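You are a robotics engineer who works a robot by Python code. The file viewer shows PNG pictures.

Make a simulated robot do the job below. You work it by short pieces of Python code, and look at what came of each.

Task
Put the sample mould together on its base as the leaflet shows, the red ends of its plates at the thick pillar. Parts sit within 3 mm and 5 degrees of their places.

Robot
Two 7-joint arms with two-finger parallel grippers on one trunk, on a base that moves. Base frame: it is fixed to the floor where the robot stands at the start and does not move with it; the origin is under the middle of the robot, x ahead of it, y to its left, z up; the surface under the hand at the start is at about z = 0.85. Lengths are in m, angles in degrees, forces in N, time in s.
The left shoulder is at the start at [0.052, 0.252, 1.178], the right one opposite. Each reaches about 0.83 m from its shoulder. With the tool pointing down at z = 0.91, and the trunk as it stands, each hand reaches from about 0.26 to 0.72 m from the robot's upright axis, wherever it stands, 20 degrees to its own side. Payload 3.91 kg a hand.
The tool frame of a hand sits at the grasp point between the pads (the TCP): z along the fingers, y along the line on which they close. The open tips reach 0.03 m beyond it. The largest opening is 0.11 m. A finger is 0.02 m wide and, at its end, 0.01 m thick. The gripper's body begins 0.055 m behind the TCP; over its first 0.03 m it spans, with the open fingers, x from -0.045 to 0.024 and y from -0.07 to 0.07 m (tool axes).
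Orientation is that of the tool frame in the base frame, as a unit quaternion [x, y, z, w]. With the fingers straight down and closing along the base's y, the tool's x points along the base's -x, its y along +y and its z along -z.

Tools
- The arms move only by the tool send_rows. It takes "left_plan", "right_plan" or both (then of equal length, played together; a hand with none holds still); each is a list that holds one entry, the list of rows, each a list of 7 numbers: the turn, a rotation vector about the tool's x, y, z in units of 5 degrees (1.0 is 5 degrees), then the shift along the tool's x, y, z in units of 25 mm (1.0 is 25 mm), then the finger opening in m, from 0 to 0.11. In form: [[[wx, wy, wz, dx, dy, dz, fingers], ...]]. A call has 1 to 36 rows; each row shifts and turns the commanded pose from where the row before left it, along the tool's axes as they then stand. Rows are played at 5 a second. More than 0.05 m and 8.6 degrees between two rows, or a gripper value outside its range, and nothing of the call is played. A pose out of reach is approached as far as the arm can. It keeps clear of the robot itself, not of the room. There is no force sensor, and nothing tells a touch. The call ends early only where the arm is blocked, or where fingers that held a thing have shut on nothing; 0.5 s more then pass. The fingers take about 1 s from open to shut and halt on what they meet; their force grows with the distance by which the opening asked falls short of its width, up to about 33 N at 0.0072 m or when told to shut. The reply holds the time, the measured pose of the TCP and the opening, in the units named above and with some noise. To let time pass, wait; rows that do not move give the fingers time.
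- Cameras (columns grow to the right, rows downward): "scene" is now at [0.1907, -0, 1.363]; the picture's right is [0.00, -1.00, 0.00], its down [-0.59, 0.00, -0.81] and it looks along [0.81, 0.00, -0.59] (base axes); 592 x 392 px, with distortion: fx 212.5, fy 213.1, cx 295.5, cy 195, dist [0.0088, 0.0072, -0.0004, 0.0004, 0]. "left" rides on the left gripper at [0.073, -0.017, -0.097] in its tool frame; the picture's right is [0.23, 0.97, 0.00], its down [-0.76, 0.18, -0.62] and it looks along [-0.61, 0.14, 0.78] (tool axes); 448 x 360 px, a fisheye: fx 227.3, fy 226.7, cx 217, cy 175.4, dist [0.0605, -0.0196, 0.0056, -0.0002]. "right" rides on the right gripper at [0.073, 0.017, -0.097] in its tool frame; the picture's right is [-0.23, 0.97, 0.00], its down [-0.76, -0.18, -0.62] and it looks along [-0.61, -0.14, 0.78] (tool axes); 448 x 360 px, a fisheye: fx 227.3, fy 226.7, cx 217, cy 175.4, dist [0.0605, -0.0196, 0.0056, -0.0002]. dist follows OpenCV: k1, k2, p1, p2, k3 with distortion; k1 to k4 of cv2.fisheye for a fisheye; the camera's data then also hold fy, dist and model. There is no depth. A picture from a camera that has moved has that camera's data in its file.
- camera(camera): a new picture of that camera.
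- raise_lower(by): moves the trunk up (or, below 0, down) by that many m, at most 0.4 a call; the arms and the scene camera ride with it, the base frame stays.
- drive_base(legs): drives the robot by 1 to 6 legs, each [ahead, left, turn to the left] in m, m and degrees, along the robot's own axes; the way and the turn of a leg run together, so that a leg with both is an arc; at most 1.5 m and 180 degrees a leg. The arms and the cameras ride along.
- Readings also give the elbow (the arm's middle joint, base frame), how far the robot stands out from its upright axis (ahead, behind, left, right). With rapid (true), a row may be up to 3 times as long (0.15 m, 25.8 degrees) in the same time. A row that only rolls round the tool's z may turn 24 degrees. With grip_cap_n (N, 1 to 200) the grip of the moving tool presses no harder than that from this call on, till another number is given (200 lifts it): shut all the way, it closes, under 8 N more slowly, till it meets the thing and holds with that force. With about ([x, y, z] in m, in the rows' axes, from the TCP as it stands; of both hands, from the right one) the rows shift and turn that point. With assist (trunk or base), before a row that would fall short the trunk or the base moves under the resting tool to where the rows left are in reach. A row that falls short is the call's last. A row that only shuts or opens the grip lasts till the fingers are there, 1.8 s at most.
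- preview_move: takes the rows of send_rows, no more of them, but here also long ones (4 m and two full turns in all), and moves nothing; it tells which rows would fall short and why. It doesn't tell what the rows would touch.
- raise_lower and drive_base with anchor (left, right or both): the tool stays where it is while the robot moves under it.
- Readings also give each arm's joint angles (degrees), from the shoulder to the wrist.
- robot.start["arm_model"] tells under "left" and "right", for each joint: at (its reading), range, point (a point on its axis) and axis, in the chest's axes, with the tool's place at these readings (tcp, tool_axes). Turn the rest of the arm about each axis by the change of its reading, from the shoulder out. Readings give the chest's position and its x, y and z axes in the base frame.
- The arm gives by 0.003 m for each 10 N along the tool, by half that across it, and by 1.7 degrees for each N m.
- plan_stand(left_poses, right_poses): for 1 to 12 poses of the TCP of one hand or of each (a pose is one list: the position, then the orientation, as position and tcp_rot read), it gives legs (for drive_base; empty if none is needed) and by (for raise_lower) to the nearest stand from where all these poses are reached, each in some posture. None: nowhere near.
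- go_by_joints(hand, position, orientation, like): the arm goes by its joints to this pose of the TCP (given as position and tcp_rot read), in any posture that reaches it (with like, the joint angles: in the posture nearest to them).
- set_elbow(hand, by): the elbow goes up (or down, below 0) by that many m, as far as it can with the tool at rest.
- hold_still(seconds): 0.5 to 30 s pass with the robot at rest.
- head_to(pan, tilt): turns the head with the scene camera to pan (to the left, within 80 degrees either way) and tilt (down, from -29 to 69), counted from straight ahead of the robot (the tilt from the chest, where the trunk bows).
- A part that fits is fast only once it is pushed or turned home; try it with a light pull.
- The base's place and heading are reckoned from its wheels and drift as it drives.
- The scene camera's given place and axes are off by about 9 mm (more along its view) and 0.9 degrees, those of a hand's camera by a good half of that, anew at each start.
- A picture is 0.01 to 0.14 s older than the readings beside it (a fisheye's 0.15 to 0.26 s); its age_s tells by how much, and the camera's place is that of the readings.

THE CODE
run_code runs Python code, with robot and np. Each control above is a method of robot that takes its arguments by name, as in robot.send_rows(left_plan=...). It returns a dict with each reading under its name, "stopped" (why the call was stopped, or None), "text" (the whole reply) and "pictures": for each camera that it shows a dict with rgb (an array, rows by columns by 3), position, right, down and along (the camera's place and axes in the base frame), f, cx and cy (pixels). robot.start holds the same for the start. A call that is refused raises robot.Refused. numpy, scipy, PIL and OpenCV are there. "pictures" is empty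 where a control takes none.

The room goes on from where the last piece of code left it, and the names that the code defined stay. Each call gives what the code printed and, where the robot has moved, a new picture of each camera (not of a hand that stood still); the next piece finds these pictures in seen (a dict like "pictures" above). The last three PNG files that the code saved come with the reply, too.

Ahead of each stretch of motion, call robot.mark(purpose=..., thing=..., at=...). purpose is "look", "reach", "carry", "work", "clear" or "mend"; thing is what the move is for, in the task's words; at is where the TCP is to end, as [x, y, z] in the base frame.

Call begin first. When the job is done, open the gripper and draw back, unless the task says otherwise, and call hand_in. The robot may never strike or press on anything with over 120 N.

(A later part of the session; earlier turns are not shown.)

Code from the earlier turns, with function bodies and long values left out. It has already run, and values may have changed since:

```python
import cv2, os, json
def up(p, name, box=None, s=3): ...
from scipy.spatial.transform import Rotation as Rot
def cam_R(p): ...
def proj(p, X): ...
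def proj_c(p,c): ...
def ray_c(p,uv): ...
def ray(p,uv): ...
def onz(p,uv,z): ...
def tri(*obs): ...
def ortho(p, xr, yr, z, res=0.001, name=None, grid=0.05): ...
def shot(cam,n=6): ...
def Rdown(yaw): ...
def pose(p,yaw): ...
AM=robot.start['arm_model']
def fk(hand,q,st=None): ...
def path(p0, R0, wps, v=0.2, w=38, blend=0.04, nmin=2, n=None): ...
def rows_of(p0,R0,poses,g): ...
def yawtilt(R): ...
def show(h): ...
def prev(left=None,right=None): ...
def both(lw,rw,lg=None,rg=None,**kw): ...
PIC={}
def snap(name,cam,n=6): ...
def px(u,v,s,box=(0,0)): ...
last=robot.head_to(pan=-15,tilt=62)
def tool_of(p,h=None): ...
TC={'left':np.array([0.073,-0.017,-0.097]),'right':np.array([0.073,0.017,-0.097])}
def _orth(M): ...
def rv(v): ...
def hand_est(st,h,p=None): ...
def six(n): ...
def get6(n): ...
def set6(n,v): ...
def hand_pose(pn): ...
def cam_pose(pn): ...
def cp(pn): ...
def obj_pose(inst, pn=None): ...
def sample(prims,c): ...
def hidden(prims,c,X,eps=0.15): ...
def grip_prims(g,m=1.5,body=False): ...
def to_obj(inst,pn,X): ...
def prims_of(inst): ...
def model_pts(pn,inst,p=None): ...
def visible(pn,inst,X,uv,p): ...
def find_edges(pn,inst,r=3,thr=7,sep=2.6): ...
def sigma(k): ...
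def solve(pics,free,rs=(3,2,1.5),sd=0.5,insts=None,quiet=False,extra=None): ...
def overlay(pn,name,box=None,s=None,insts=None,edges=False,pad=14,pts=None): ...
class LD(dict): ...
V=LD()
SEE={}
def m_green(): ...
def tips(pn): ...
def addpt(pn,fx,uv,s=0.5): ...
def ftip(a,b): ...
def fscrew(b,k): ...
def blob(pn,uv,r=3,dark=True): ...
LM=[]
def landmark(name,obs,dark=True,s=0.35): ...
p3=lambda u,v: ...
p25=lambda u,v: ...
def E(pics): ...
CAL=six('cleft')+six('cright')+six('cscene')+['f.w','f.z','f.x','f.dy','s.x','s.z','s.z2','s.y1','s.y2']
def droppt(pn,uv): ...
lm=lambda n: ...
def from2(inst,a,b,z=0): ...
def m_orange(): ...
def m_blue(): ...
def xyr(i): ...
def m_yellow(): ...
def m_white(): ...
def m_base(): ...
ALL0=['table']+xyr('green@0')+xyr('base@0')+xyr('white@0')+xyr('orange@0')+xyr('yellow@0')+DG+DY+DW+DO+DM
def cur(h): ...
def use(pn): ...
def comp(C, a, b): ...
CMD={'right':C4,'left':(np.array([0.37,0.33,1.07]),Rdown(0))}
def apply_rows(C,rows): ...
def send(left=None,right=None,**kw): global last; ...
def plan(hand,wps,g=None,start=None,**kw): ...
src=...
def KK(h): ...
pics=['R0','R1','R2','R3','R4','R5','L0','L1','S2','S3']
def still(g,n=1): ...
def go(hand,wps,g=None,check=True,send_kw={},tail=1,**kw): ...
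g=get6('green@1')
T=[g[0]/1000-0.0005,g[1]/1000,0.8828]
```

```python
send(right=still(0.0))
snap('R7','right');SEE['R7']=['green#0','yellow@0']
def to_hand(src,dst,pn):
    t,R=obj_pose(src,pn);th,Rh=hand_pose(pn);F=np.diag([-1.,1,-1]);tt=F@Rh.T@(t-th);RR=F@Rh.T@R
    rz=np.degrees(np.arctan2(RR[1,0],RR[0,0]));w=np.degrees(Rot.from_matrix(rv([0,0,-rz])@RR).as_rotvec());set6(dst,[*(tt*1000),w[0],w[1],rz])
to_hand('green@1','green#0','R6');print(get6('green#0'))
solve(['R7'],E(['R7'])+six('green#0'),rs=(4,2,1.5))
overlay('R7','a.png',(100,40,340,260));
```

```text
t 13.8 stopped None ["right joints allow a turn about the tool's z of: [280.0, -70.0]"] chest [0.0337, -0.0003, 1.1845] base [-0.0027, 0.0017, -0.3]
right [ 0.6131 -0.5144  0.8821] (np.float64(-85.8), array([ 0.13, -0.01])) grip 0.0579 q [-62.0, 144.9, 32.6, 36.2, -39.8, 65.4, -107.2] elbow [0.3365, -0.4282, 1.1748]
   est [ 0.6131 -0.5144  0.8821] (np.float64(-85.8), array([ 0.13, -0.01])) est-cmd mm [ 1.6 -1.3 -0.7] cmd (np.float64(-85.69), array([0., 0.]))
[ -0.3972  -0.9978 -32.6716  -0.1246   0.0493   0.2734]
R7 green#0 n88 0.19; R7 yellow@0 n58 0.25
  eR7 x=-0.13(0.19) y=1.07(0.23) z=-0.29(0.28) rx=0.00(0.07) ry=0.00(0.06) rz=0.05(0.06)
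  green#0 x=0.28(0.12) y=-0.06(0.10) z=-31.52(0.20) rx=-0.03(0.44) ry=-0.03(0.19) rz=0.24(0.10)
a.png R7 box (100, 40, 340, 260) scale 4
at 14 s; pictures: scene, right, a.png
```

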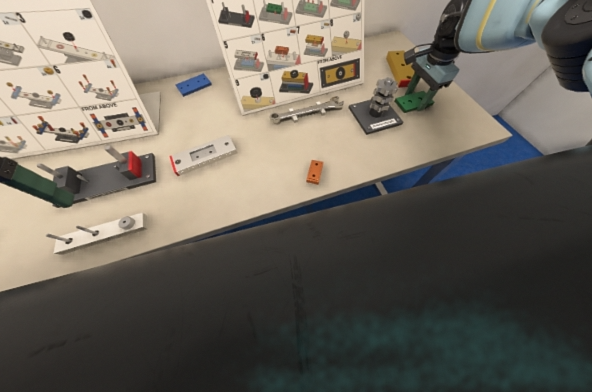

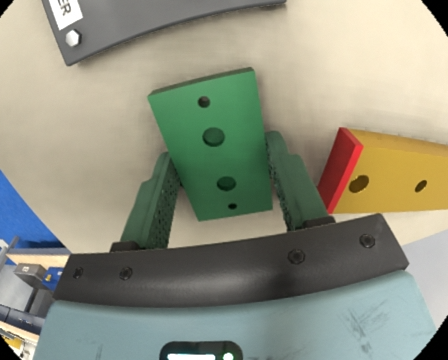

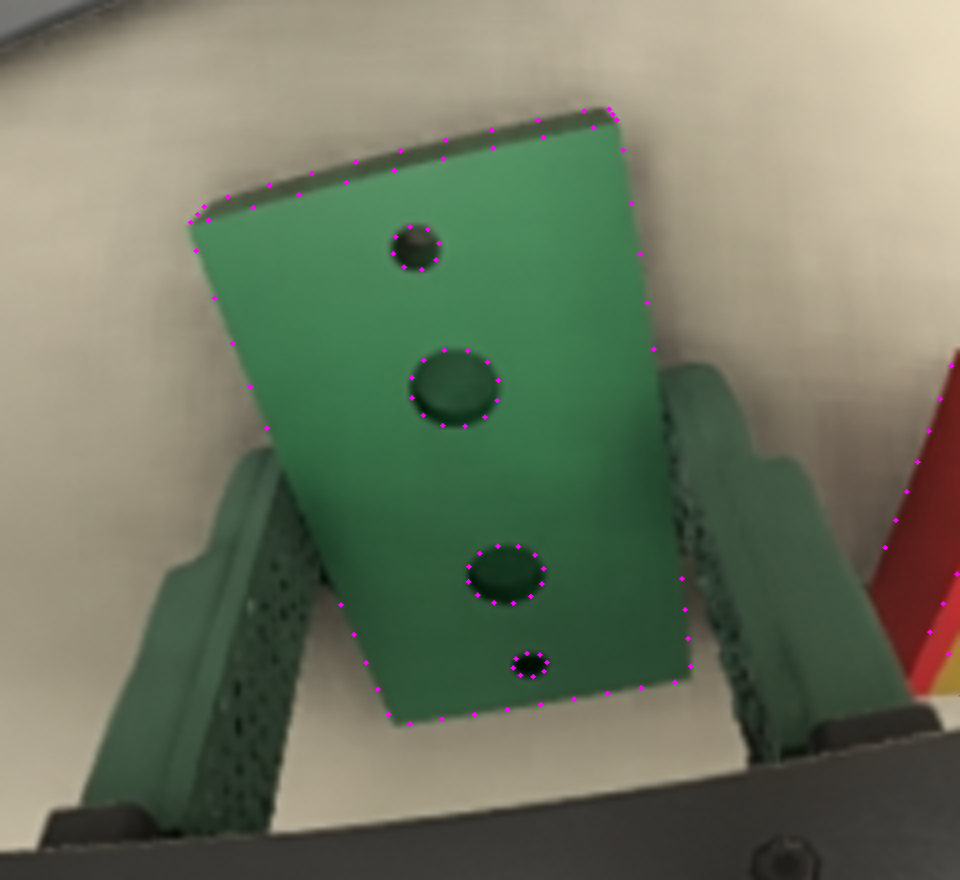

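```python
p0,R0_=CMD['right']
robot.mark(purpose="carry",thing="green plate",at=[0.40,0.0,1.05])
go('right',[(p0+[-0.003,0,0.06],R0_),([0.52,-0.46,1.04],R0_),([0.40,0.0,1.05],Rdown(-98))],v=0.2,blend=0.06)
snap('R8','right');snap('S6','scene');SEE['R8']=['green#0']
solve(['R8'],six('green#0'),rs=(3,2,1.5))
up(PIC['R8'],'a.png',None,3)
ortho(cp('R8'),(-0.1,0.6),(-0.5,0.3),0.84,0.001,'b.png',0.05);
```

```text
21 rows: right hand would fall short: row 16, 17, 18, 19, 20 (row 16: joint 2 at its end (1 is at the shoulder); short by 0.013 m and 0.0 degrees; another posture of the arm reaches the last pose; with assist the robot looks for a place from which the rows are in reach)
Traceback (most recent call last):
  File "code22", line 4, in <module>
    go('right',[(p0+[-0.003,0,0.06],R0_),([0.52,-0.46,1.04],R0_),([0.40,0.0,1.05],Rdown(-98))],v=0.2,blend=0.06)
    ~~^^^^^^^^^^^^^^^^^^^^^^^^^^^^^^^^^^^^^^^^^^^^^^^^^^^^^^^^^^^^^^^^^^^^^^^^^^^^^^^^^^^^^^^^^^^^^^^^^^^^^^^^^^
  File "code20", line 8, in go
    if t!='every row is in reach': raise RuntimeError('not in reach')
                                   ^^^^^^^^^^^^^^^^^^^^^^^^^^^^^^^^^^
RuntimeError: not in reach
at 14 s; pictures: scene
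```

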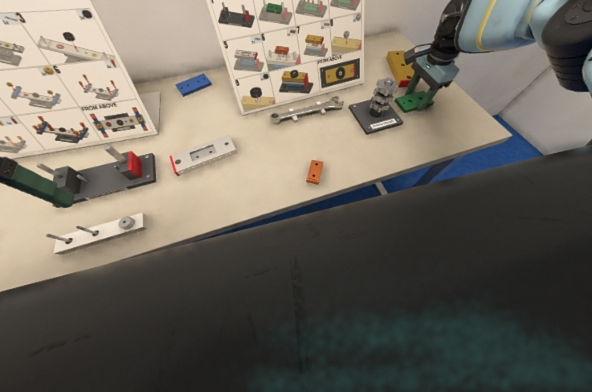

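```python
def _u(a): a=np.array(a,float);return a/np.linalg.norm(a)
def _R(a,t): return cv2.Rodrigues(a*t)[0]
def _sp1(a,u,v):
    u=u-a*(a@u);v=v-a*(a@v);return np.arctan2(a@np.cross(u,v),u@v)
def dec3(R,a1,a2,a3):
    u=a3;v=R@a3;c=a1@a2;al=(c*(a2@u)-a1@v)/(c*c-1);be=(c*(a1@v)-a2@u)/(c*c-1);n=np.cross(a1,a2);g2=(1-al*al-be*be-2*al*be*c)/(n@n);out=[]
    for s in (1,-1):
        z=al*a1+be*a2+s*np.sqrt(max(g2,0))*n;t2=_sp1(a2,u,z);t1=_sp1(a1,z,v);t3=_sp1(a3,a2,(_R(a1,t1)@_R(a2,t2)).T@R@a2);out.append(np.degrees([t1,t2,t3]))
    return out
CH0=(np.array([0.0337,-0.0002,1.1846]),_orth(np.array(last['chest axes']).T))
Q4={}
for h in AM:
    m=AM[h];Pp=np.array(m['point']);qs=np.arange(15,144.01,0.5)
    Q4[h]=(qs,np.array([np.linalg.norm(Pp[3]+_R(_u(m['axis'][3]),np.radians(q-m['at'][3]))@(Pp[5]-Pp[3])-Pp[1]) for q in qs]))
def iks(h,p,R,stand=(0,0,0),step=6,ch=None):
    ch=ch or CH0
    m=AM[h];A=[_u(a) for a in m['axis']];Pp=np.array(m['point']);at=np.array(m['at']);rg=np.array(m['range']);mid=rg.mean(1)
    B=rv([0,0,stand[2]]);C=B@ch[1];c=B@ch[0]+[stand[0],stand[1],0]
    Rt=C.T@R.as_matrix();W=C.T@(np.array(p)-c)-0.19*Rt[:,2];d=W-Pp[1];D=np.linalg.norm(d)
    qs,ds=Q4[h];i0=ds.argmax()
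    if D>ds.max() or D<ds.min(): return []
    q4=np.interp(-D,-ds[i0:],qs[i0:]);R4=_R(A[3],np.radians(q4-at[3]));w0=Pp[3]+R4@(Pp[5]-Pp[3])-Pp[1];e0=Pp[3]-Pp[1]
    a=_u(w0);b=_u(e0-a*(a@e0));F0=np.c_[a,b,np.cross(a,b)];a=_u(d);upv=C.T@[0,0,1.];upv=_u(upv-a*(a@upv));side=np.cross(a,upv)*(1 if h=='right' else -1);out=[]
    for ps in range(-90,91,step):
        b=side*np.cos(np.radians(ps))+upv*np.sin(np.radians(ps));Rs=np.c_[a,b,np.cross(a,b)]@F0.T
        Rw=(Rs@R4).T@Rt@_orth(np.array(m['tool_axes']).T).T
        for s in dec3(Rs,*A[:3]):
            for w in dec3(Rw,*A[4:]):
                q=at+np.r_[s,q4-at[3],w];q=(q-mid+180)%360-180+mid;mg=np.minimum(q-rg[:,0],rg[:,1]-q)
                if mg.min()>0: out.append((ps,q,mg,C@(Pp[1]+Rs@e0)+c))
    return out
def fam(h,p,yaw,stand=(0,0,0),nm='',ch=None):
    o=iks(h,p,Rdown(yaw) if np.isscalar(yaw) else yaw,stand,ch=ch);print(nm,h,p,yaw if np.isscalar(yaw) else '', 'NONE' if not o else '')
    for sh in (0,1):
        for wr in (1,0):
            l=[x for x in o if (x[1][1]>90)==sh and (x[1][5]>0)==wr]
            if l:
                b=max(l,key=lambda x:np.delete(x[2],3).min());print('    j2>90' if sh else '    j2<90','j6+' if wr else 'j6-','swivel',l[0][0],l[-1][0],'best',b[0],b[1].round(0),'elbow',b[3].round(2))
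print(Q4['right'][1][[0,40,-1]])
for stand in [(0.16,0.25,15)]:
    fam('right',[0.558,0.377,0.895],-86,stand,'mould');fam('right',[0.558,0.377,1.03],-86,stand,'mould')
    fam('right',[0.87,0.155,0.885],-70,stand,'blue');fam('right',[0.572,0.138,0.885],-78,stand,'white');fam('right',[0.572,0.138,0.885],102,stand,'white')
    fam('right',[0.558,0.377,0.93],94,stand,'mould');fam('right',[0.442,-0.135,0.89],-29,stand,'orange')
    fam('left',[0.40,0.43,0.92],0,stand,'pin');fam('left',[0.558,0.377,0.93],4,stand,'mould');fam('left',[0.558,0.377,0.93],-86,stand,'mould');fam('left',[0.572,0.138,0.885],102,stand,'white');fam('left',[0.572,0.138,0.885],-78,stand,'white')
```

```text
[0.6424 0.6285 0.256 ]
mould right [0.558, 0.377, 0.895] -86 
    j2<90 j6+ swivel -42 72 best 6 [ 109.   10. -102.   98.  -95.   78.   10.] elbow [0.6  0.08 1.15]
    j2<90 j6- swivel -6 72 best 12 [ 113.    9. -107.   98.   88.  -74. -169.] elbow [0.6  0.08 1.17]
mould right [0.558, 0.377, 1.03] -86 
    j2<90 j6+ swivel -24 84 best 18 [ 130.   10. -101.  100.  -75.   79.    8.] elbow [0.59 0.07 1.27]
    j2<90 j6- swivel -24 78 best 66 [ 160.   -7. -136.  100.  147.  -48.  163.] elbow [0.49 0.14 1.41]
blue right [0.87, 0.155, 0.885] -70 
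    j2<90 j6+ swivel -72 54 best 12 [ 107.   22. -103.   43.  -82.   77.  -75.] elbow [0.61 0.01 1.14]
    j2<90 j6- swivel -90 54 best 12 [ 107.   22. -103.   43.   98.  -77.  105.] elbow [0.61 0.01 1.14]
white right [0.572, 0.138, 0.885] -78 
    j2<90 j6+ swivel -36 42 best 6 [ 106.   53. -103.  128. -104.   78.  -10.] elbow [ 0.55 -0.16  1.15]
    j2<90 j6- swivel -36 12 best -24 [  66.   48.  -56.  128.   64. -104.  161.] elbow [ 0.51 -0.16  1.01]
    j2>90 j6+ swivel 12 42 best 24 [-52. 134.  51. 128. -99.  62.  -6.] elbow [ 0.57 -0.13  1.22]
    j2>90 j6- swivel 12 12 best 12 [-66. 129.  67. 128.  77. -73. 172.] elbow [ 0.56 -0.15  1.17]
white right [0.572, 0.138, 0.885] 102 
    j2<90 j6+ swivel -36 12 best -24 [  66.   48.  -56.  128. -116.  104.  161.] elbow [ 0.51 -0.16  1.01]
    j2<90 j6- swivel -36 42 best 6 [ 106.   53. -103.  128.   75.  -78.  -10.] elbow [ 0.55 -0.16  1.15]
    j2>90 j6+ swivel 12 12 best 12 [ -66.  129.   67.  128. -103.   73.  172.] elbow [ 0.56 -0.15  1.17]
    j2>90 j6- swivel 12 42 best 24 [-52. 134.  51. 128.  81. -62.  -6.] elbow [ 0.57 -0.13  1.22]
mould right [0.558, 0.377, 0.93] 94 
    j2<90 j6+ swivel -12 72 best 12 [ 116.   10. -104.  100.  -88.   76. -169.] elbow [0.6  0.08 1.19]
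    j2<90 j6- swivel -36 72 best 6 [112.  10. -99. 100.  88. -81.  11.] elbow [0.61 0.08 1.17]
orange right [0.442, -0.135, 0.89] -29 NONE
pin left [0.4, 0.43, 0.92] 0 
    j2<90 j6+ swivel -30 66 best 12 [ 118.   31. -111.  140. -101.   75.  -85.] elbow [0.4  0.73 1.19]
    j2<90 j6- swivel -30 66 best 12 [ 118.   31. -111.  140.   79.  -75.   95.] elbow [0.4  0.73 1.19]
mould left [0.558, 0.377, 0.93] 4 
    j2<90 j6+ swivel -36 66 best 12 [ 117.   16. -105.  105.  -89.   76. -103.] elbow [0.44 0.65 1.19]
    j2<90 j6- swivel -36 66 best 12 [ 117.   16. -105.  105.   91.  -76.   77.] elbow [0.44 0.65 1.19]
mould left [0.558, 0.377, 0.93] -86 
    j2<90 j6+ swivel -36 66 best 48 [ 141.    3. -132.  105.  -65.   47.  160.] elbow [0.44 0.58 1.32]
    j2<90 j6- swivel -36 66 best 12 [ 117.   16. -105.  105.   91.  -76.  -13.] elbow [0.44 0.65 1.19]
white left [0.572, 0.138, 0.885] 102 NONE
white left [0.572, 0.138, 0.885] -78 NONE
at 14 s; pictures: none, as the robot has not moved
```

```python
A_=(0.11,0.30,4);B_=(0.20,0.32,4)
fam('right',[0.558,0.377,0.895],-86,A_,'A mould');fam('left',[0.40,0.43,0.92],4,A_,'A pin');fam('left',[0.558,0.377,0.93],4,A_,'A mould')
for stand in [B_]:
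    fam('right',[0.558,0.377,0.93],-86,stand,'mould');fam('right',[0.558,0.377,0.93],94,stand,'mould')
    fam('right',[0.87,0.155,0.885],-70,stand,'blue');fam('right',[0.572,0.138,0.885],-78,stand,'white');fam('right',[0.572,0.138,0.885],102,stand,'white');fam('right',[0.442,-0.135,0.89],-29,stand,'orange')
def pick(h,p,yaw,sh,sw,stand=(0,0,0),wr=1):
    l=[x for x in iks(h,p,Rdown(yaw),stand,step=3) if (x[1][1]>90)==sh and (x[1][5]>0)==wr];return min(l,key=lambda x:abs(x[0]-sw))
for n in ('R0','R1','R2','R4','R7'):
    q=np.array(PIC[n]['st']['right_joint angles']);t,R=hand_pose(n);print(n,min(iks('right',t,Rot.from_matrix(R),step=2),key=lambda x:abs(x[1]-q).sum())[:2])
qe=pick('right',[0.42,0.0,1.05],-90,0,20)[1];print(qe)
for ps in ([0.52,-0.46,1.07],[0.42,-0.44,1.07],[0.35,-0.42,1.07],[0.33,-0.35,1.07],[0.33,-0.25,1.07]):
    qs=pick('right',ps,-86,1,28)[1];tr=np.array([fk('right',qs+(qe-qs)*u)[0] for u in np.linspace(0,1,9)]);tl=[np.degrees(np.arccos(-fk('right',qs+(qe-qs)*u)[1][2,2]*0.999)) for u in np.linspace(0,1,9)]
    print(ps,qs.round(0));print(tr.T.round(2),np.round(tl))
```

```text
A mould right [0.558, 0.377, 0.895] -86 
    j2<90 j6+ swivel -48 66 best -6 [ 101.    5.  -91.   87. -102.   87.   -8.] elbow [0.51 0.07 1.11]
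    j2<90 j6- swivel -48 66 best 54 [ 136.  -11. -137.   87.  127.  -46.  162.] elbow [0.48 0.16 1.28]
A pin left [0.4, 0.43, 0.92] 4 
    j2<90 j6+ swivel -30 66 best 12 [ 118.   32. -110.  137. -100.   75.  -74.] elbow [0.43 0.73 1.19]
    j2<90 j6- swivel -30 66 best 12 [ 118.   32. -110.  137.   80.  -75.  106.] elbow [0.43 0.73 1.19]
A mould left [0.558, 0.377, 0.93] 4 
    j2<90 j6+ swivel -36 66 best 12 [ 117.   19. -105.  101.  -89.   76.  -99.] elbow [0.46 0.66 1.19]
    j2<90 j6- swivel -36 66 best 12 [ 117.   19. -105.  101.   91.  -76.   81.] elbow [0.46 0.66 1.19]
mould right [0.558, 0.377, 0.93] -86 
    j2<90 j6+ swivel -36 78 best 6 [ 112.    8. -100.  108.  -93.   81.   10.] elbow [0.6  0.08 1.17]
    j2<90 j6- swivel -12 78 best 72 [ 156.  -18. -140.  108.  143.  -30.  164.] elbow [0.5  0.21 1.37]
mould right [0.558, 0.377, 0.93] 94 
    j2<90 j6+ swivel -12 78 best 72 [ 156.  -18. -140.  108.  -37.   30.  164.] elbow [0.5  0.21 1.37]
    j2<90 j6- swivel -36 78 best 6 [ 112.    8. -100.  108.   87.  -81.   10.] elbow [0.6  0.08 1.17]
blue right [0.87, 0.155, 0.885] -70 
    j2<90 j6+ swivel -72 54 best 12 [ 108.   17. -103.   45.  -83.   76.  -79.] elbow [0.6  0.02 1.14]
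    j2<90 j6- swivel -90 54 best 12 [ 108.   17. -103.   45.   97.  -77.  101.] elbow [0.6  0.02 1.14]
white right [0.572, 0.138, 0.885] -78 
    j2<90 j6+ swivel -36 42 best 6 [ 106.   52. -104.  130. -105.   78.  -18.] elbow [ 0.51 -0.16  1.15]
    j2<90 j6- swivel -36 42 best -18 [ 73.  50. -66. 130.  66. -99. 154.] elbow [ 0.47 -0.15  1.04]
    j2>90 j6+ swivel 12 42 best 24 [ -52.  135.   51.  130. -100.   62.  -14.] elbow [ 0.53 -0.13  1.22]
    j2>90 j6- swivel 12 42 best 18 [-59. 132.  59. 130.  78. -67. 165.] elbow [ 0.53 -0.14  1.2 ]
white right [0.572, 0.138, 0.885] 102 
    j2<90 j6+ swivel -36 42 best -18 [  73.   50.  -66.  130. -114.   99.  154.] elbow [ 0.47 -0.15  1.04]
    j2<90 j6- swivel -36 42 best 6 [ 106.   52. -104.  130.   75.  -78.  -18.] elbow [ 0.51 -0.16  1.15]
    j2>90 j6+ swivel 12 42 best 18 [ -59.  132.   59.  130. -102.   67.  165.] elbow [ 0.53 -0.14  1.2 ]
    j2>90 j6- swivel 12 42 best 24 [-52. 135.  51. 130.  80. -62. -14.] elbow [ 0.53 -0.13  1.22]
orange right [0.442, -0.135, 0.89] -29 
    j2<90 j6+ swivel -30 6 best -6 [ -42.   56.   53.  138. -111.   90. -128.] elbow [ 0.15 -0.23  1.09]
    j2<90 j6- swivel -30 6 best -6 [-42.  56.  53. 138.  69. -90.  52.] elbow [ 0.15 -0.23  1.09]
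    j2>90 j6+ swivel -30 84 best 24 [  83.  114.  -92.  138. -104.   62. -120.] elbow [ 0.2  -0.25  1.23]
    j2>90 j6- swivel -30 90 best 24 [ 83. 114. -92. 138.  76. -62.  60.] elbow [ 0.2  -0.25  1.23]
R0 (44, array([   8.5476,  144.4363,   35.6162,  118.2662,  -38.3546,   75.0626, -134.1705]))
R1 (30, array([  -9.5277,  124.7452,   23.2365,   93.3259,  -60.8746,   75.9776, -123.8872]))
R2 (48, array([-41.7851, 134.0967,  25.4091,  60.1874, -47.9482,  64.0582, -99.8319]))
R4 (50, array([-44.1625, 133.1997,  24.0116,  63.6432, -48.5729,  58.0685, -98.5662]))
R7 (54, array([ -62.0251,  145.0463,   32.4303,   36.113 ,  -39.6097,   65.3619, -107.1741]))
[ 134.0927   13.0197 -103.1482  101.8571  -70.7018   78.3572   -5.5826]
[0.52, -0.46, 1.07] [-23. 126.  36.  83. -64.  79. -79.]
[[ 0.52  0.46  0.42  0.42  0.46  0.49  0.48  0.44  0.42]
 [-0.46 -0.55 -0.57 -0.51 -0.39 -0.24 -0.11 -0.03 -0.  ]
 [ 1.07  1.07  1.02  0.96  0.94  0.97  1.01  1.04  1.05]] [ 3.  7. 18. 31. 42. 46. 40. 24.  3.]
[0.42, -0.44, 1.07] [  4. 120.  14. 109. -65.  74. -70.]
[[ 0.42  0.4   0.4   0.42  0.45  0.46  0.45  0.43  0.42]
 [-0.44 -0.47 -0.45 -0.39 -0.29 -0.18 -0.09 -0.02 -0.  ]
 [ 1.07  1.05  1.01  0.98  0.98  1.    1.03  1.05  1.05]] [ 3. 12. 24. 35. 42. 43. 36. 21.  3.]
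[0.35, -0.42, 1.07] [ 24. 120.  -3. 125. -65.  72. -65.]
[[ 0.35  0.36  0.38  0.4   0.43  0.44  0.43  0.42  0.42]
 [-0.42 -0.42 -0.39 -0.33 -0.25 -0.16 -0.08 -0.03 -0.  ]
 [ 1.07  1.05  1.02  1.    1.01  1.02  1.04  1.05  1.05]] [ 3. 13. 26. 35. 40. 39. 32. 18.  3.]
[0.33, -0.35, 1.07] [ 17. 121.   9. 134. -65.  71. -50.]
[[ 0.33  0.34  0.36  0.39  0.41  0.43  0.42  0.41  0.42]
 [-0.35 -0.37 -0.35 -0.31 -0.23 -0.15 -0.08 -0.02 -0.  ]
 [ 1.07  1.06  1.04  1.03  1.03  1.04  1.05  1.05  1.05]] [ 3. 13. 26. 36. 42. 41. 34. 20.  3.]
[0.33, -0.25, 1.07] [ -9. 127.  41. 137. -65.  70. -29.]
[[ 0.33  0.35  0.36  0.39  0.41  0.43  0.42  0.41  0.42]
 [-0.25 -0.32 -0.35 -0.33 -0.26 -0.17 -0.08 -0.02 -0.  ]
 [ 1.07  1.09  1.08  1.06  1.04  1.05  1.06  1.06  1.05]] [ 3. 10. 23. 35. 44. 46. 40. 24.  3.]
at 14 s; pictures: none, as the robot has not moved
```

```python
p0,R0_=CMD['right']
robot.mark(purpose="carry",thing="green plate",at=[0.42,0.0,1.08])
go('right',[(p0+[-0.003,0,0.06],R0_),([0.50,-0.48,1.04],R0_),([0.34,-0.39,1.10],R0_)],v=0.2,blend=0.06,tail=0)
snap('R8','right');SEE['R8']=['green#0']
solve(['R8'],six('green#0'),rs=(3,2,1.5))
qs=np.array(last['right_joint angles'])
for sw in (10,20,30):
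    qe=pick('right',[0.42,0.0,1.08],-90,0,sw)[1];tr=np.array([fk('right',qs+(qe-qs)*u)[0] for u in np.linspace(0,1,9)]);print(qe.round(0));print(tr.T.round(2))
up(PIC['R8'],'a.png',None,2)
```

```text
13 rows: every row is in reach
t 17.0 stopped None ["right joints allow a turn about the tool's z of: [250.0, -120.0]"] chest [0.0333, 0.0003, 1.1861] base [-0.0027, 0.0017, -0.3]
right [ 0.3411 -0.3886  1.1004] (np.float64(-85.79), array([0.15, 0.02])) grip 0.0579 q [24.3, 125.2, 0.8, 127.4, -59.3, 71.6, -62.3] elbow [0.0753, -0.522, 1.3701]
   est [ 0.3411 -0.3886  1.1004] (np.float64(-85.79), array([0.15, 0.02])) est-cmd mm [1.1 1.4 0.4] cmd (np.float64(-85.69), array([0., 0.]))
R8 green#0 n91 0.25
  green#0 x=0.23(0.12) y=-0.07(0.09) z=-31.48(0.20) rx=-0.16(0.44) ry=0.08(0.19) rz=0.28(0.10)
[127.  14. -91. 101. -75.  90.  -4.]
[[ 0.34  0.35  0.37  0.39  0.42  0.44  0.44  0.43  0.42]
 [-0.39 -0.41 -0.39 -0.35 -0.28 -0.2  -0.11 -0.05  0.  ]
 [ 1.1   1.08  1.06  1.04  1.04  1.05  1.06  1.08  1.08]]
[ 137.   13. -101.  101.  -68.   81.   -7.]
[[ 0.34  0.35  0.37  0.4   0.42  0.44  0.43  0.42  0.42]
 [-0.39 -0.4  -0.39 -0.33 -0.26 -0.17 -0.09 -0.03  0.  ]
 [ 1.1   1.08  1.06  1.05  1.05  1.06  1.07  1.08  1.08]]
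[ 143.   12. -109.  101.  -62.   75.  -10.]
[[ 0.34  0.35  0.37  0.4   0.43  0.43  0.43  0.42  0.42]
 [-0.39 -0.4  -0.38 -0.32 -0.24 -0.15 -0.07 -0.02  0.  ]
 [ 1.1   1.08  1.06  1.05  1.06  1.07  1.08  1.08  1.08]]
at 17 s; pictures: scene, right, a.png
```

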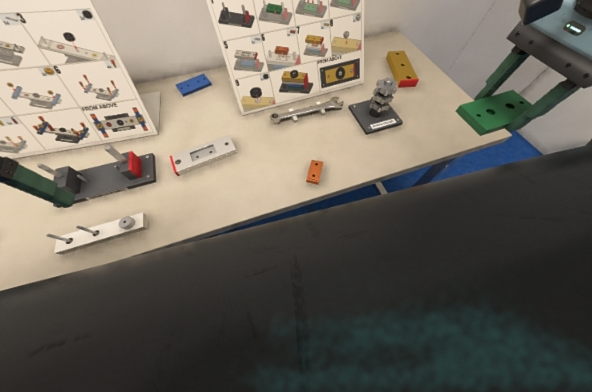

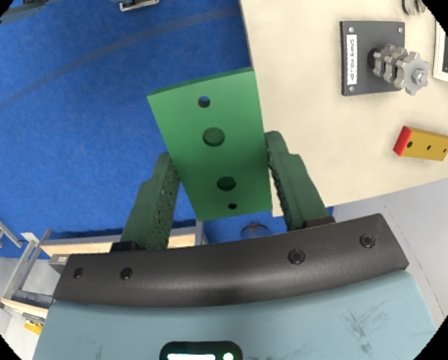

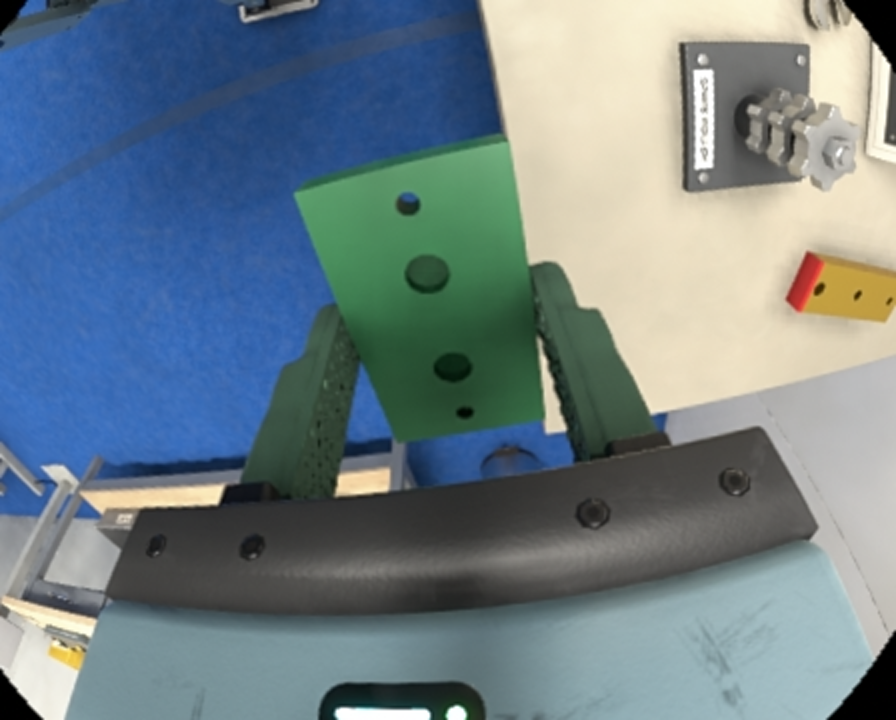

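```python
Tp=[0.43,0.03,1.08];qe=pick('right',Tp,-90,0,22)[1]
robot.mark(purpose="carry",thing="green plate",at=Tp)
last=robot.go_by_joints(hand='right',position=Tp,orientation=list(map(float,Rdown(-90).as_quat())),like=list(map(float,qe)))
print(last['text']);CMD['right']=(np.array(Tp),Rdown(-90))
snap('R9','right');snap('S7','scene');SEE['R9']=['green#0']
solve(['R9'],six('green#0'),rs=(3,2,1.5))
up(PIC['R9'],'a.png',None,3)
ortho(cp('R9'),(-0.1,0.6),(-0.5,0.3),0.84,0.001,'b.png',0.05);
```

```text
Traceback (most recent call last):
  File "code26", line 4, in <module>
    last=robot.go_by_joints(hand='right',position=Tp,orientation=list(map(float,Rdown(-90).as_quat())),like=list(map(float,qe)))
Refused: it found no way there; nothing moved
at 17 s; pictures: scene
```

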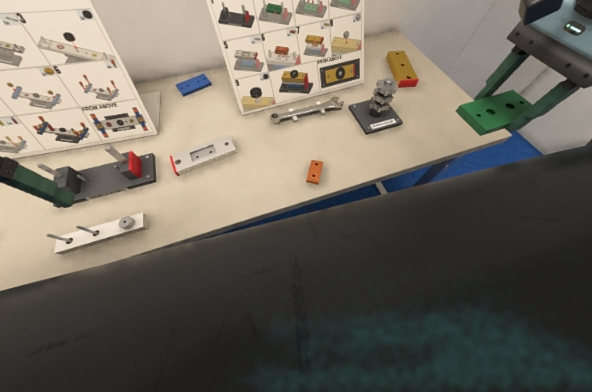

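```python
qs=np.array(last['right_joint angles'])
for Tp in ([0.43,0.03,1.08],[0.38,-0.15,1.05],[0.33,-0.25,1.05],[0.33,-0.35,1.08],[0.33,-0.35,1.0]):
    prev(right=plan('right',[(Tp,Rdown(-90))]))
    for sw in (-20,0,20,40,60):
        try: s_,qe=pick('right',Tp,-90,0,sw)[:2]
        except Exception: continue
        F_=[fk('right',qs+(qe-qs)*u) for u in np.linspace(0,1,15)]
        print(Tp,s_,qe.round(0),'zmin',round(min(f[0][2] for f in F_),3),'tilt',round(max(np.degrees(np.arccos(-f[1][2,2]*0.999)) for f in F_)))
for x in iks('right',*CMD['right'],step=6):
    if x[1][5]>0: print(x[0],x[1].round(0),x[3].round(3))
```

```text
14 rows: right hand would fall short: row 9, 10, 11, 12, 13, 14 (row 9: joint 2 at its end (1 is at the shoulder); short by 0.004 m and 0.0 degrees; another posture of the arm reaches the last pose; with assist the robot looks for a place from which the rows are in reach)
[0.43, 0.03, 1.08] -21 [106.   5. -67.  94. -95. 113.  -3.] zmin 1.003 tilt 30
[0.43, 0.03, 1.08] 0 [121.   8. -83.  94. -82.  97.  -3.] zmin 1.023 tilt 37
[0.43, 0.03, 1.08] 21 [ 135.    8. -100.   94.  -68.   82.   -8.] zmin 1.04 tilt 44
[0.43, 0.03, 1.08] 39 [ 148.    4. -115.   94.  -54.   70.  -14.] zmin 1.051 tilt 51
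[0.43, 0.03, 1.08] 60 [ 160.   -4. -130.   94.  -35.   59.  -27.] zmin 1.062 tilt 60
9 rows: every row is in reach
[0.38, -0.15, 1.05] -21 [ 98.  36. -61. 125. -89. 113.  -4.] zmin 1.017 tilt 19
[0.38, -0.15, 1.05] 0 [120.  42. -86. 125. -80.  94.  -6.] zmin 1.028 tilt 25
[0.38, -0.15, 1.05] 21 [ 143.   39. -112.  125.  -72.   76.  -11.] zmin 1.039 tilt 34
[0.38, -0.15, 1.05] 39 [ 159.   31. -131.  125.  -62.   60.  -18.] zmin 1.047 tilt 42
[0.38, -0.15, 1.05] 54 [ 169.   21. -143.  125.  -50.   49.  -27.] zmin 1.043 tilt 50
7 rows: every row is in reach
[0.33, -0.25, 1.05] -21 [ 89.  57. -49. 138. -83. 113. -12.] zmin 1.036 tilt 13
[0.33, -0.25, 1.05] 0 [125.  64. -90. 138. -78.  93. -15.] zmin 1.038 tilt 19
[0.33, -0.25, 1.05] 21 [ 161.   57. -131.  138.  -71.   74.  -21.] zmin 1.04 tilt 30
[0.33, -0.25, 1.05] 27 [ 168.   53. -139.  138.  -69.   69.  -23.] zmin 1.041 tilt 33
[0.33, -0.25, 1.05] 27 [ 168.   53. -139.  138.  -69.   69.  -23.] zmin 1.041 tilt 33
3 rows: every row is in reach
[0.33, -0.35, 1.08] -21 [ 78.  73. -31. 133. -79. 115. -33.] zmin 1.074 tilt 7
[0.33, -0.35, 1.08] 0 [ 161.   79. -122.  133.  -73.   96.  -37.] zmin 1.054 tilt 19
[0.33, -0.35, 1.08] 0 [ 161.   79. -122.  133.  -73.   96.  -37.] zmin 1.054 tilt 19
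[0.33, -0.35, 1.08] 0 [ 161.   79. -122.  133.  -73.   96.  -37.] zmin 1.054 tilt 19
[0.33, -0.35, 1.08] 0 [ 161.   79. -122.  133.  -73.   96.  -37.] zmin 1.054 tilt 19
6 rows: every row is in reach
[0.33, -0.35, 1.0] -21 [ 50.  70. -17. 136. -94. 111. -37.] zmin 1.002 tilt 4
[0.33, -0.35, 1.0] 0 [122.  83. -97. 136. -88.  91. -37.] zmin 1.001 tilt 10
[0.33, -0.35, 1.0] 9 [ 165.   78. -144.  136.  -85.   82.  -37.] zmin 0.995 tilt 19
[0.33, -0.35, 1.0] 9 [ 165.   78. -144.  136.  -85.   82.  -37.] zmin 0.995 tilt 19
[0.33, -0.35, 1.0] 9 [ 165.   78. -144.  136.  -85.   82.  -37.] zmin 0.995 tilt 19
-18 [ 84.  80. -36. 127. -78. 113. -47.] [ 0.13  -0.577  1.162]
-12 [112.  83. -67. 127. -76. 108. -48.] [ 0.119 -0.58   1.188]
-6 [ 157.   83. -115.  127.  -74.  103.  -50.] [ 0.108 -0.579  1.215]
-6 [-23.  97.  66. 127. -74. 103. -50.] [ 0.108 -0.579  1.215]
0 [  4. 100.  35. 127. -72.  97. -51.] [ 0.099 -0.577  1.242]
6 [ 16. 105.  21. 127. -70.  92. -53.] [ 0.091 -0.571  1.268]
12 [ 21. 110.  13. 127. -67.  87. -55.] [ 0.085 -0.563  1.295]
18 [ 23. 115.   8. 127. -65.  82. -57.] [ 0.079 -0.553  1.321]
24 [ 25. 120.   4. 127. -62.  77. -60.] [ 0.076 -0.539  1.346]
30 [ 25. 125.   1. 127. -59.  72. -63.] [ 0.074 -0.524  1.37 ]
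36 [ 25. 130.  -2. 127. -56.  67. -66.] [ 0.073 -0.507  1.393]
42 [ 24. 136.  -5. 127. -52.  63. -69.] [ 0.074 -0.487  1.413]
48 [ 24. 141.  -8. 127. -48.  59. -74.] [ 0.077 -0.466  1.432]
54 [ 23. 146. -10. 127. -43.  55. -78.] [ 0.081 -0.444  1.449]
at 17 s; pictures: scene
```

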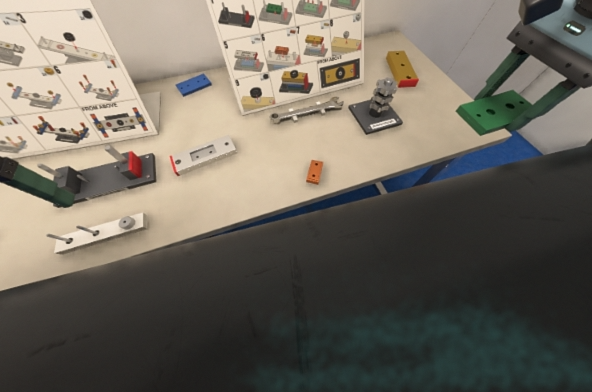

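```python
for Tp,sw in (([0.43,0.03,1.05],-6),([0.38,-0.15,1.05],-9),([0.34,-0.25,1.05],-12),([0.33,-0.33,1.04],-12)):
    qe=pick('right',Tp,-90,0,sw)[1]
    robot.mark(purpose="carry",thing="green plate",at=Tp)
    try:
        last=robot.go_by_joints(hand='right',position=Tp,orientation=list(map(float,Rdown(-90).as_quat())),like=list(map(float,qe)))
    except robot.Refused as e:
        print(Tp,e);continue
    print(last['text']);CMD['right']=(np.array(Tp),Rdown(-90));break
snap('R9','right');snap('S7','scene');SEE['R9']=['green#0']
solve(['R9'],six('green#0'),rs=(3,2,1.5))
up(PIC['R9'],'a.png',None,3)
ortho(cp('R9'),(-0.1,0.6),(-0.5,0.3),0.84,0.001,'b.png',0.05);
```

```text
[0.43, 0.03, 1.05] it found no way there; nothing moved
[0.38, -0.15, 1.05] it found no way there; nothing moved
time: 21.1
left_position: [0.3701, 0.3305, 1.0711]
left_tcp_rot: [-0.002, 1.0, -0.001, 0.001]
left_grip_width: 0.1101
left_joint angles: [120.0, 73.2, -82.4, 127.6, 101.1, -100.3, 55.6]
left_elbow: [0.1783, 0.5625, 1.1985]
right_position: [0.3397, -0.2501, 1.0494]
right_tcp_rot: [0.707, 0.707, -0.002, 0.0]
right_grip_width: 0.0579
right_joint angles: [99.8, 60.1, -62.5, 136.4, -82.1, 106.0, -14.1]
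right_elbow: [0.2399, -0.5269, 1.1555]
trunk travel left (down, up): [-0.438, 0.076]
robot x, y, heading: [-0.0027, 0.0017, -0.3]
stands out: [0.421, 0.28, 0.631, 0.599]
chest position: [0.0332, 0.0004, 1.1861]
chest axes: [[0.9251, 0.0, -0.3798], [0.0, 1.0, 0.0001], [0.3798, -0.0001, 0.9251]]
head pan, tilt: [-15.1, 62.0]
R9 green#0 n91 0.21
  green#0 x=0.16(0.12) y=-0.07(0.09) z=-31.48(0.20) rx=-0.09(0.44) ry=0.14(0.19) rz=0.27(0.10)
at 21 s; pictures: scene, right, a.png, b.png
```

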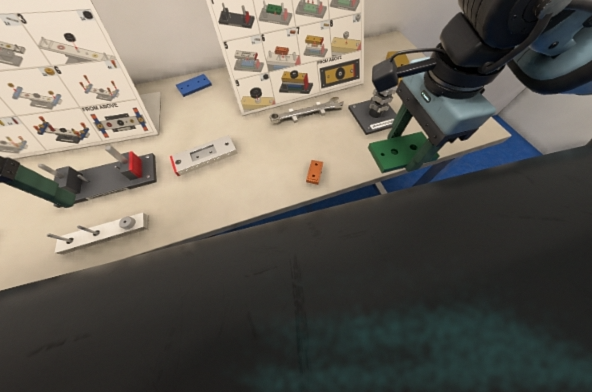

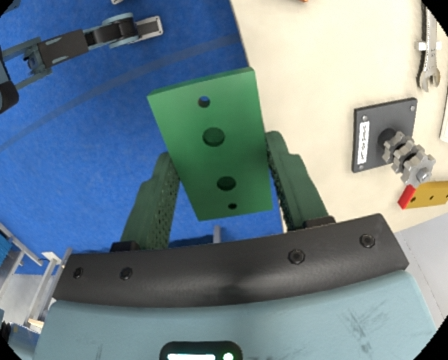

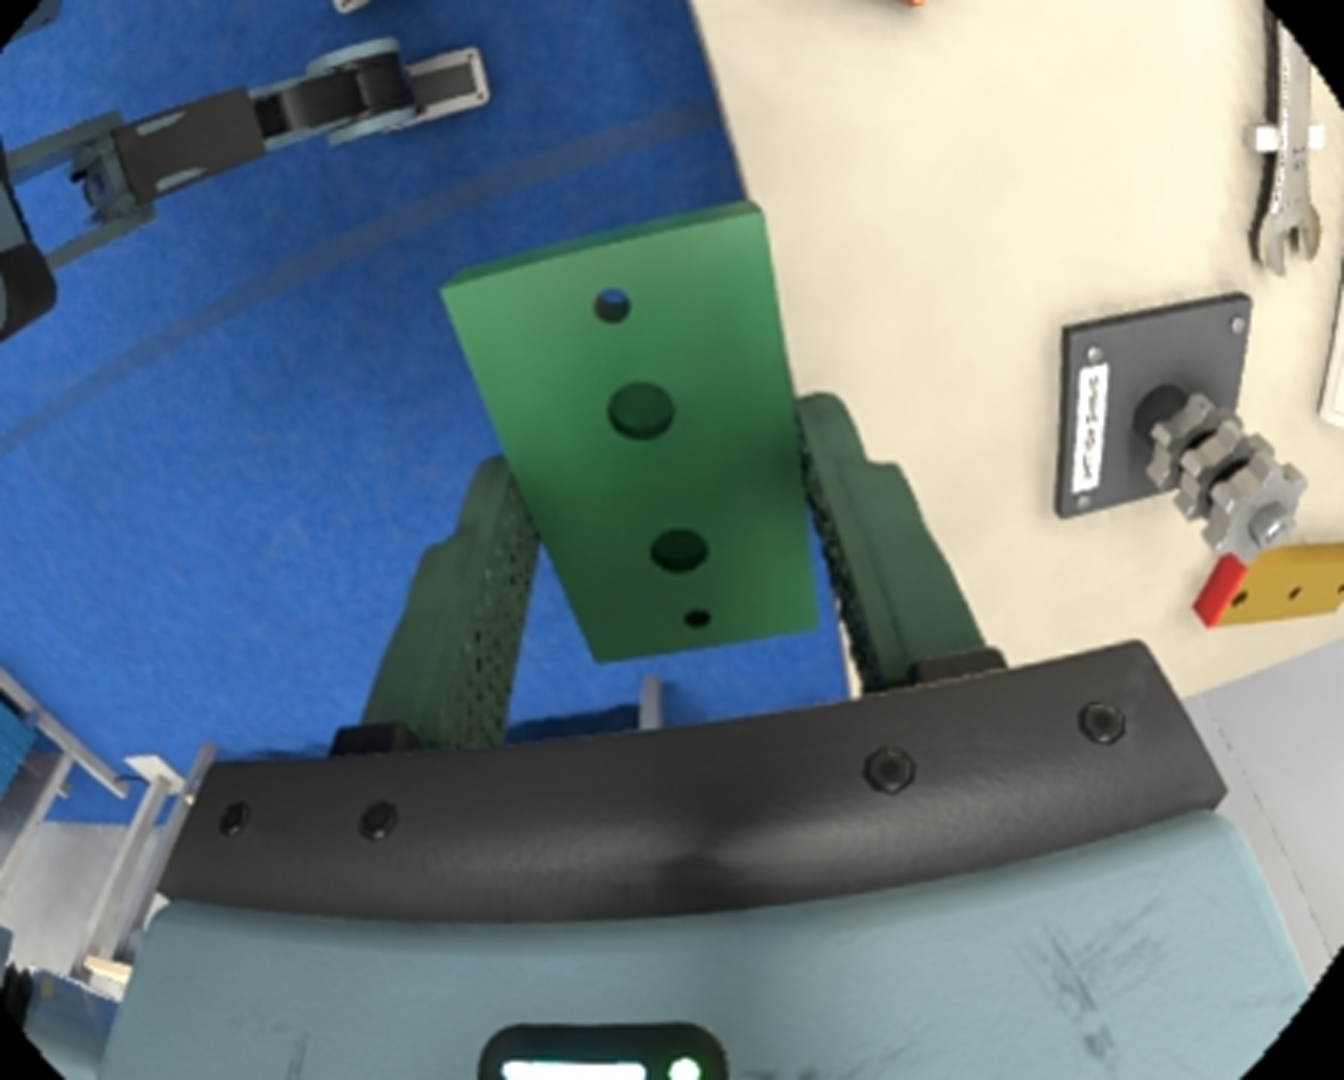

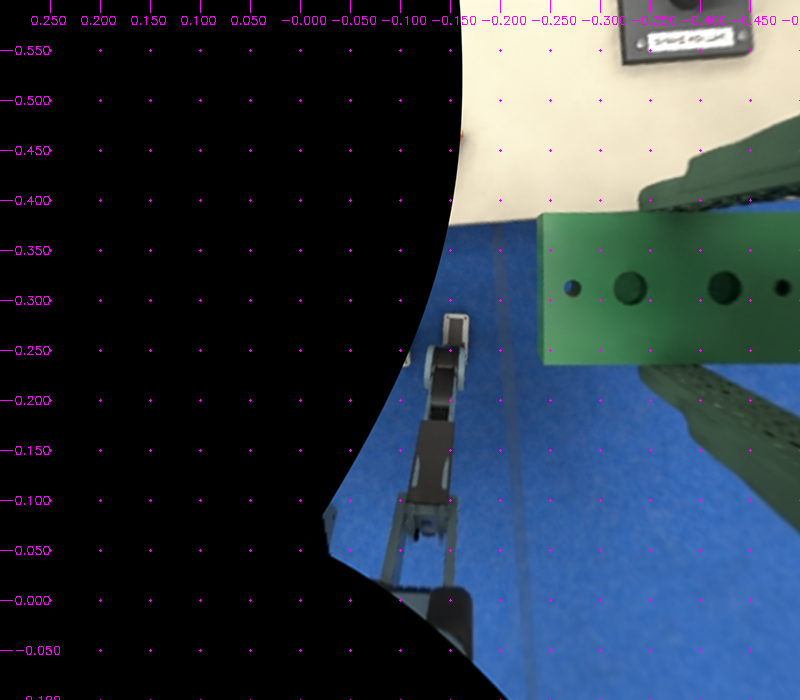

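```python
def drive_to(x,y,hd,**kw):
    global last
    b=np.array(last['robot x, y, heading']);d=rv([0,0,-(b[2]+hd)/2])@np.array([x-b[0],y-b[1],0])
    last=robot.drive_base(legs=[[float(d[0]),float(d[1]),float(hd-b[2])]],**kw);print(last['text'],last['stopped'])
    b2=np.array(last['robot x, y, heading']);Rz=Rot.from_euler('z',b2[2]-b[2],degrees=True)
    for h in CMD:
        p,R=CMD[h];CMD[h]=(Rz.apply(p-[b[0],b[1],0])+[b2[0],b2[1],0],Rz*R);p,R=cur(h);print(h,'est-cmd',((p-CMD[h][0])*1000).round(1),yawtilt(R),yawtilt(CMD[h][1]))
def after(h,x,y,hd):
    b=np.array(last['robot x, y, heading']);return list(map(float,rv([0,0,hd-b[2]])@(CMD[h][0]-[b[0],b[1],0])+[x,y,0]))
robot.mark(purpose="carry",thing="green plate",at=after('right',0.11,0.31,4))
drive_to(0.11,0.31,4)
last=robot.head_to(pan=5,tilt=45);print(last['head pan, tilt'],last.get('cut short'))
snap('R10','right');snap('L2','left');snap('S8','scene')
up(PIC['L2'],'a.png',None,3);up(PIC['S8'],'b.png',None,2.5);up(PIC['R10'],'c.png',None,3)
```

```text
time: 24.2
left_position: [0.4535, 0.6718, 1.0707]
left_tcp_rot: [-0.042, 0.999, -0.001, 0.001]
left_grip_width: 0.1101
left_joint angles: [120.0, 73.2, -82.4, 127.6, 101.1, -100.3, 55.6]
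left_elbow: [0.2399, 0.8874, 1.2014]
right_position: [0.4704, 0.0906, 1.0495]
right_tcp_rot: [0.678, 0.735, -0.001, 0.0]
right_grip_width: 0.0579
right_joint angles: [99.8, 60.2, -62.4, 136.4, -82.1, 106.1, -14.1]
right_elbow: [0.3902, -0.1932, 1.1523]
trunk travel left (down, up): [-0.438, 0.076]
robot x, y, heading: [0.1105, 0.3117, 4.6]
stands out: [0.422, 0.28, 0.632, 0.598]
chest position: [0.1443, 0.315, 1.1869]
chest axes: [[0.9217, 0.0742, -0.3807], [-0.0805, 0.9968, -0.0006], [0.3794, 0.0312, 0.9247]]
head pan, tilt: [-15.0, 62.1] None
right est-cmd [-3.4  0.2 -0.1] (np.float64(-85.43), array([-0.07, -0.14])) (np.float64(-85.1), array([0., 0.]))
left est-cmd [-0.7  0.6  0.6] (np.float64(4.73), array([ 0.04, -0.14])) (np.float64(4.9), array([0., 0.]))
[5.0, 45.0] None
at 25 s; pictures: scene, right, left, a.png, b.png, c.png
```

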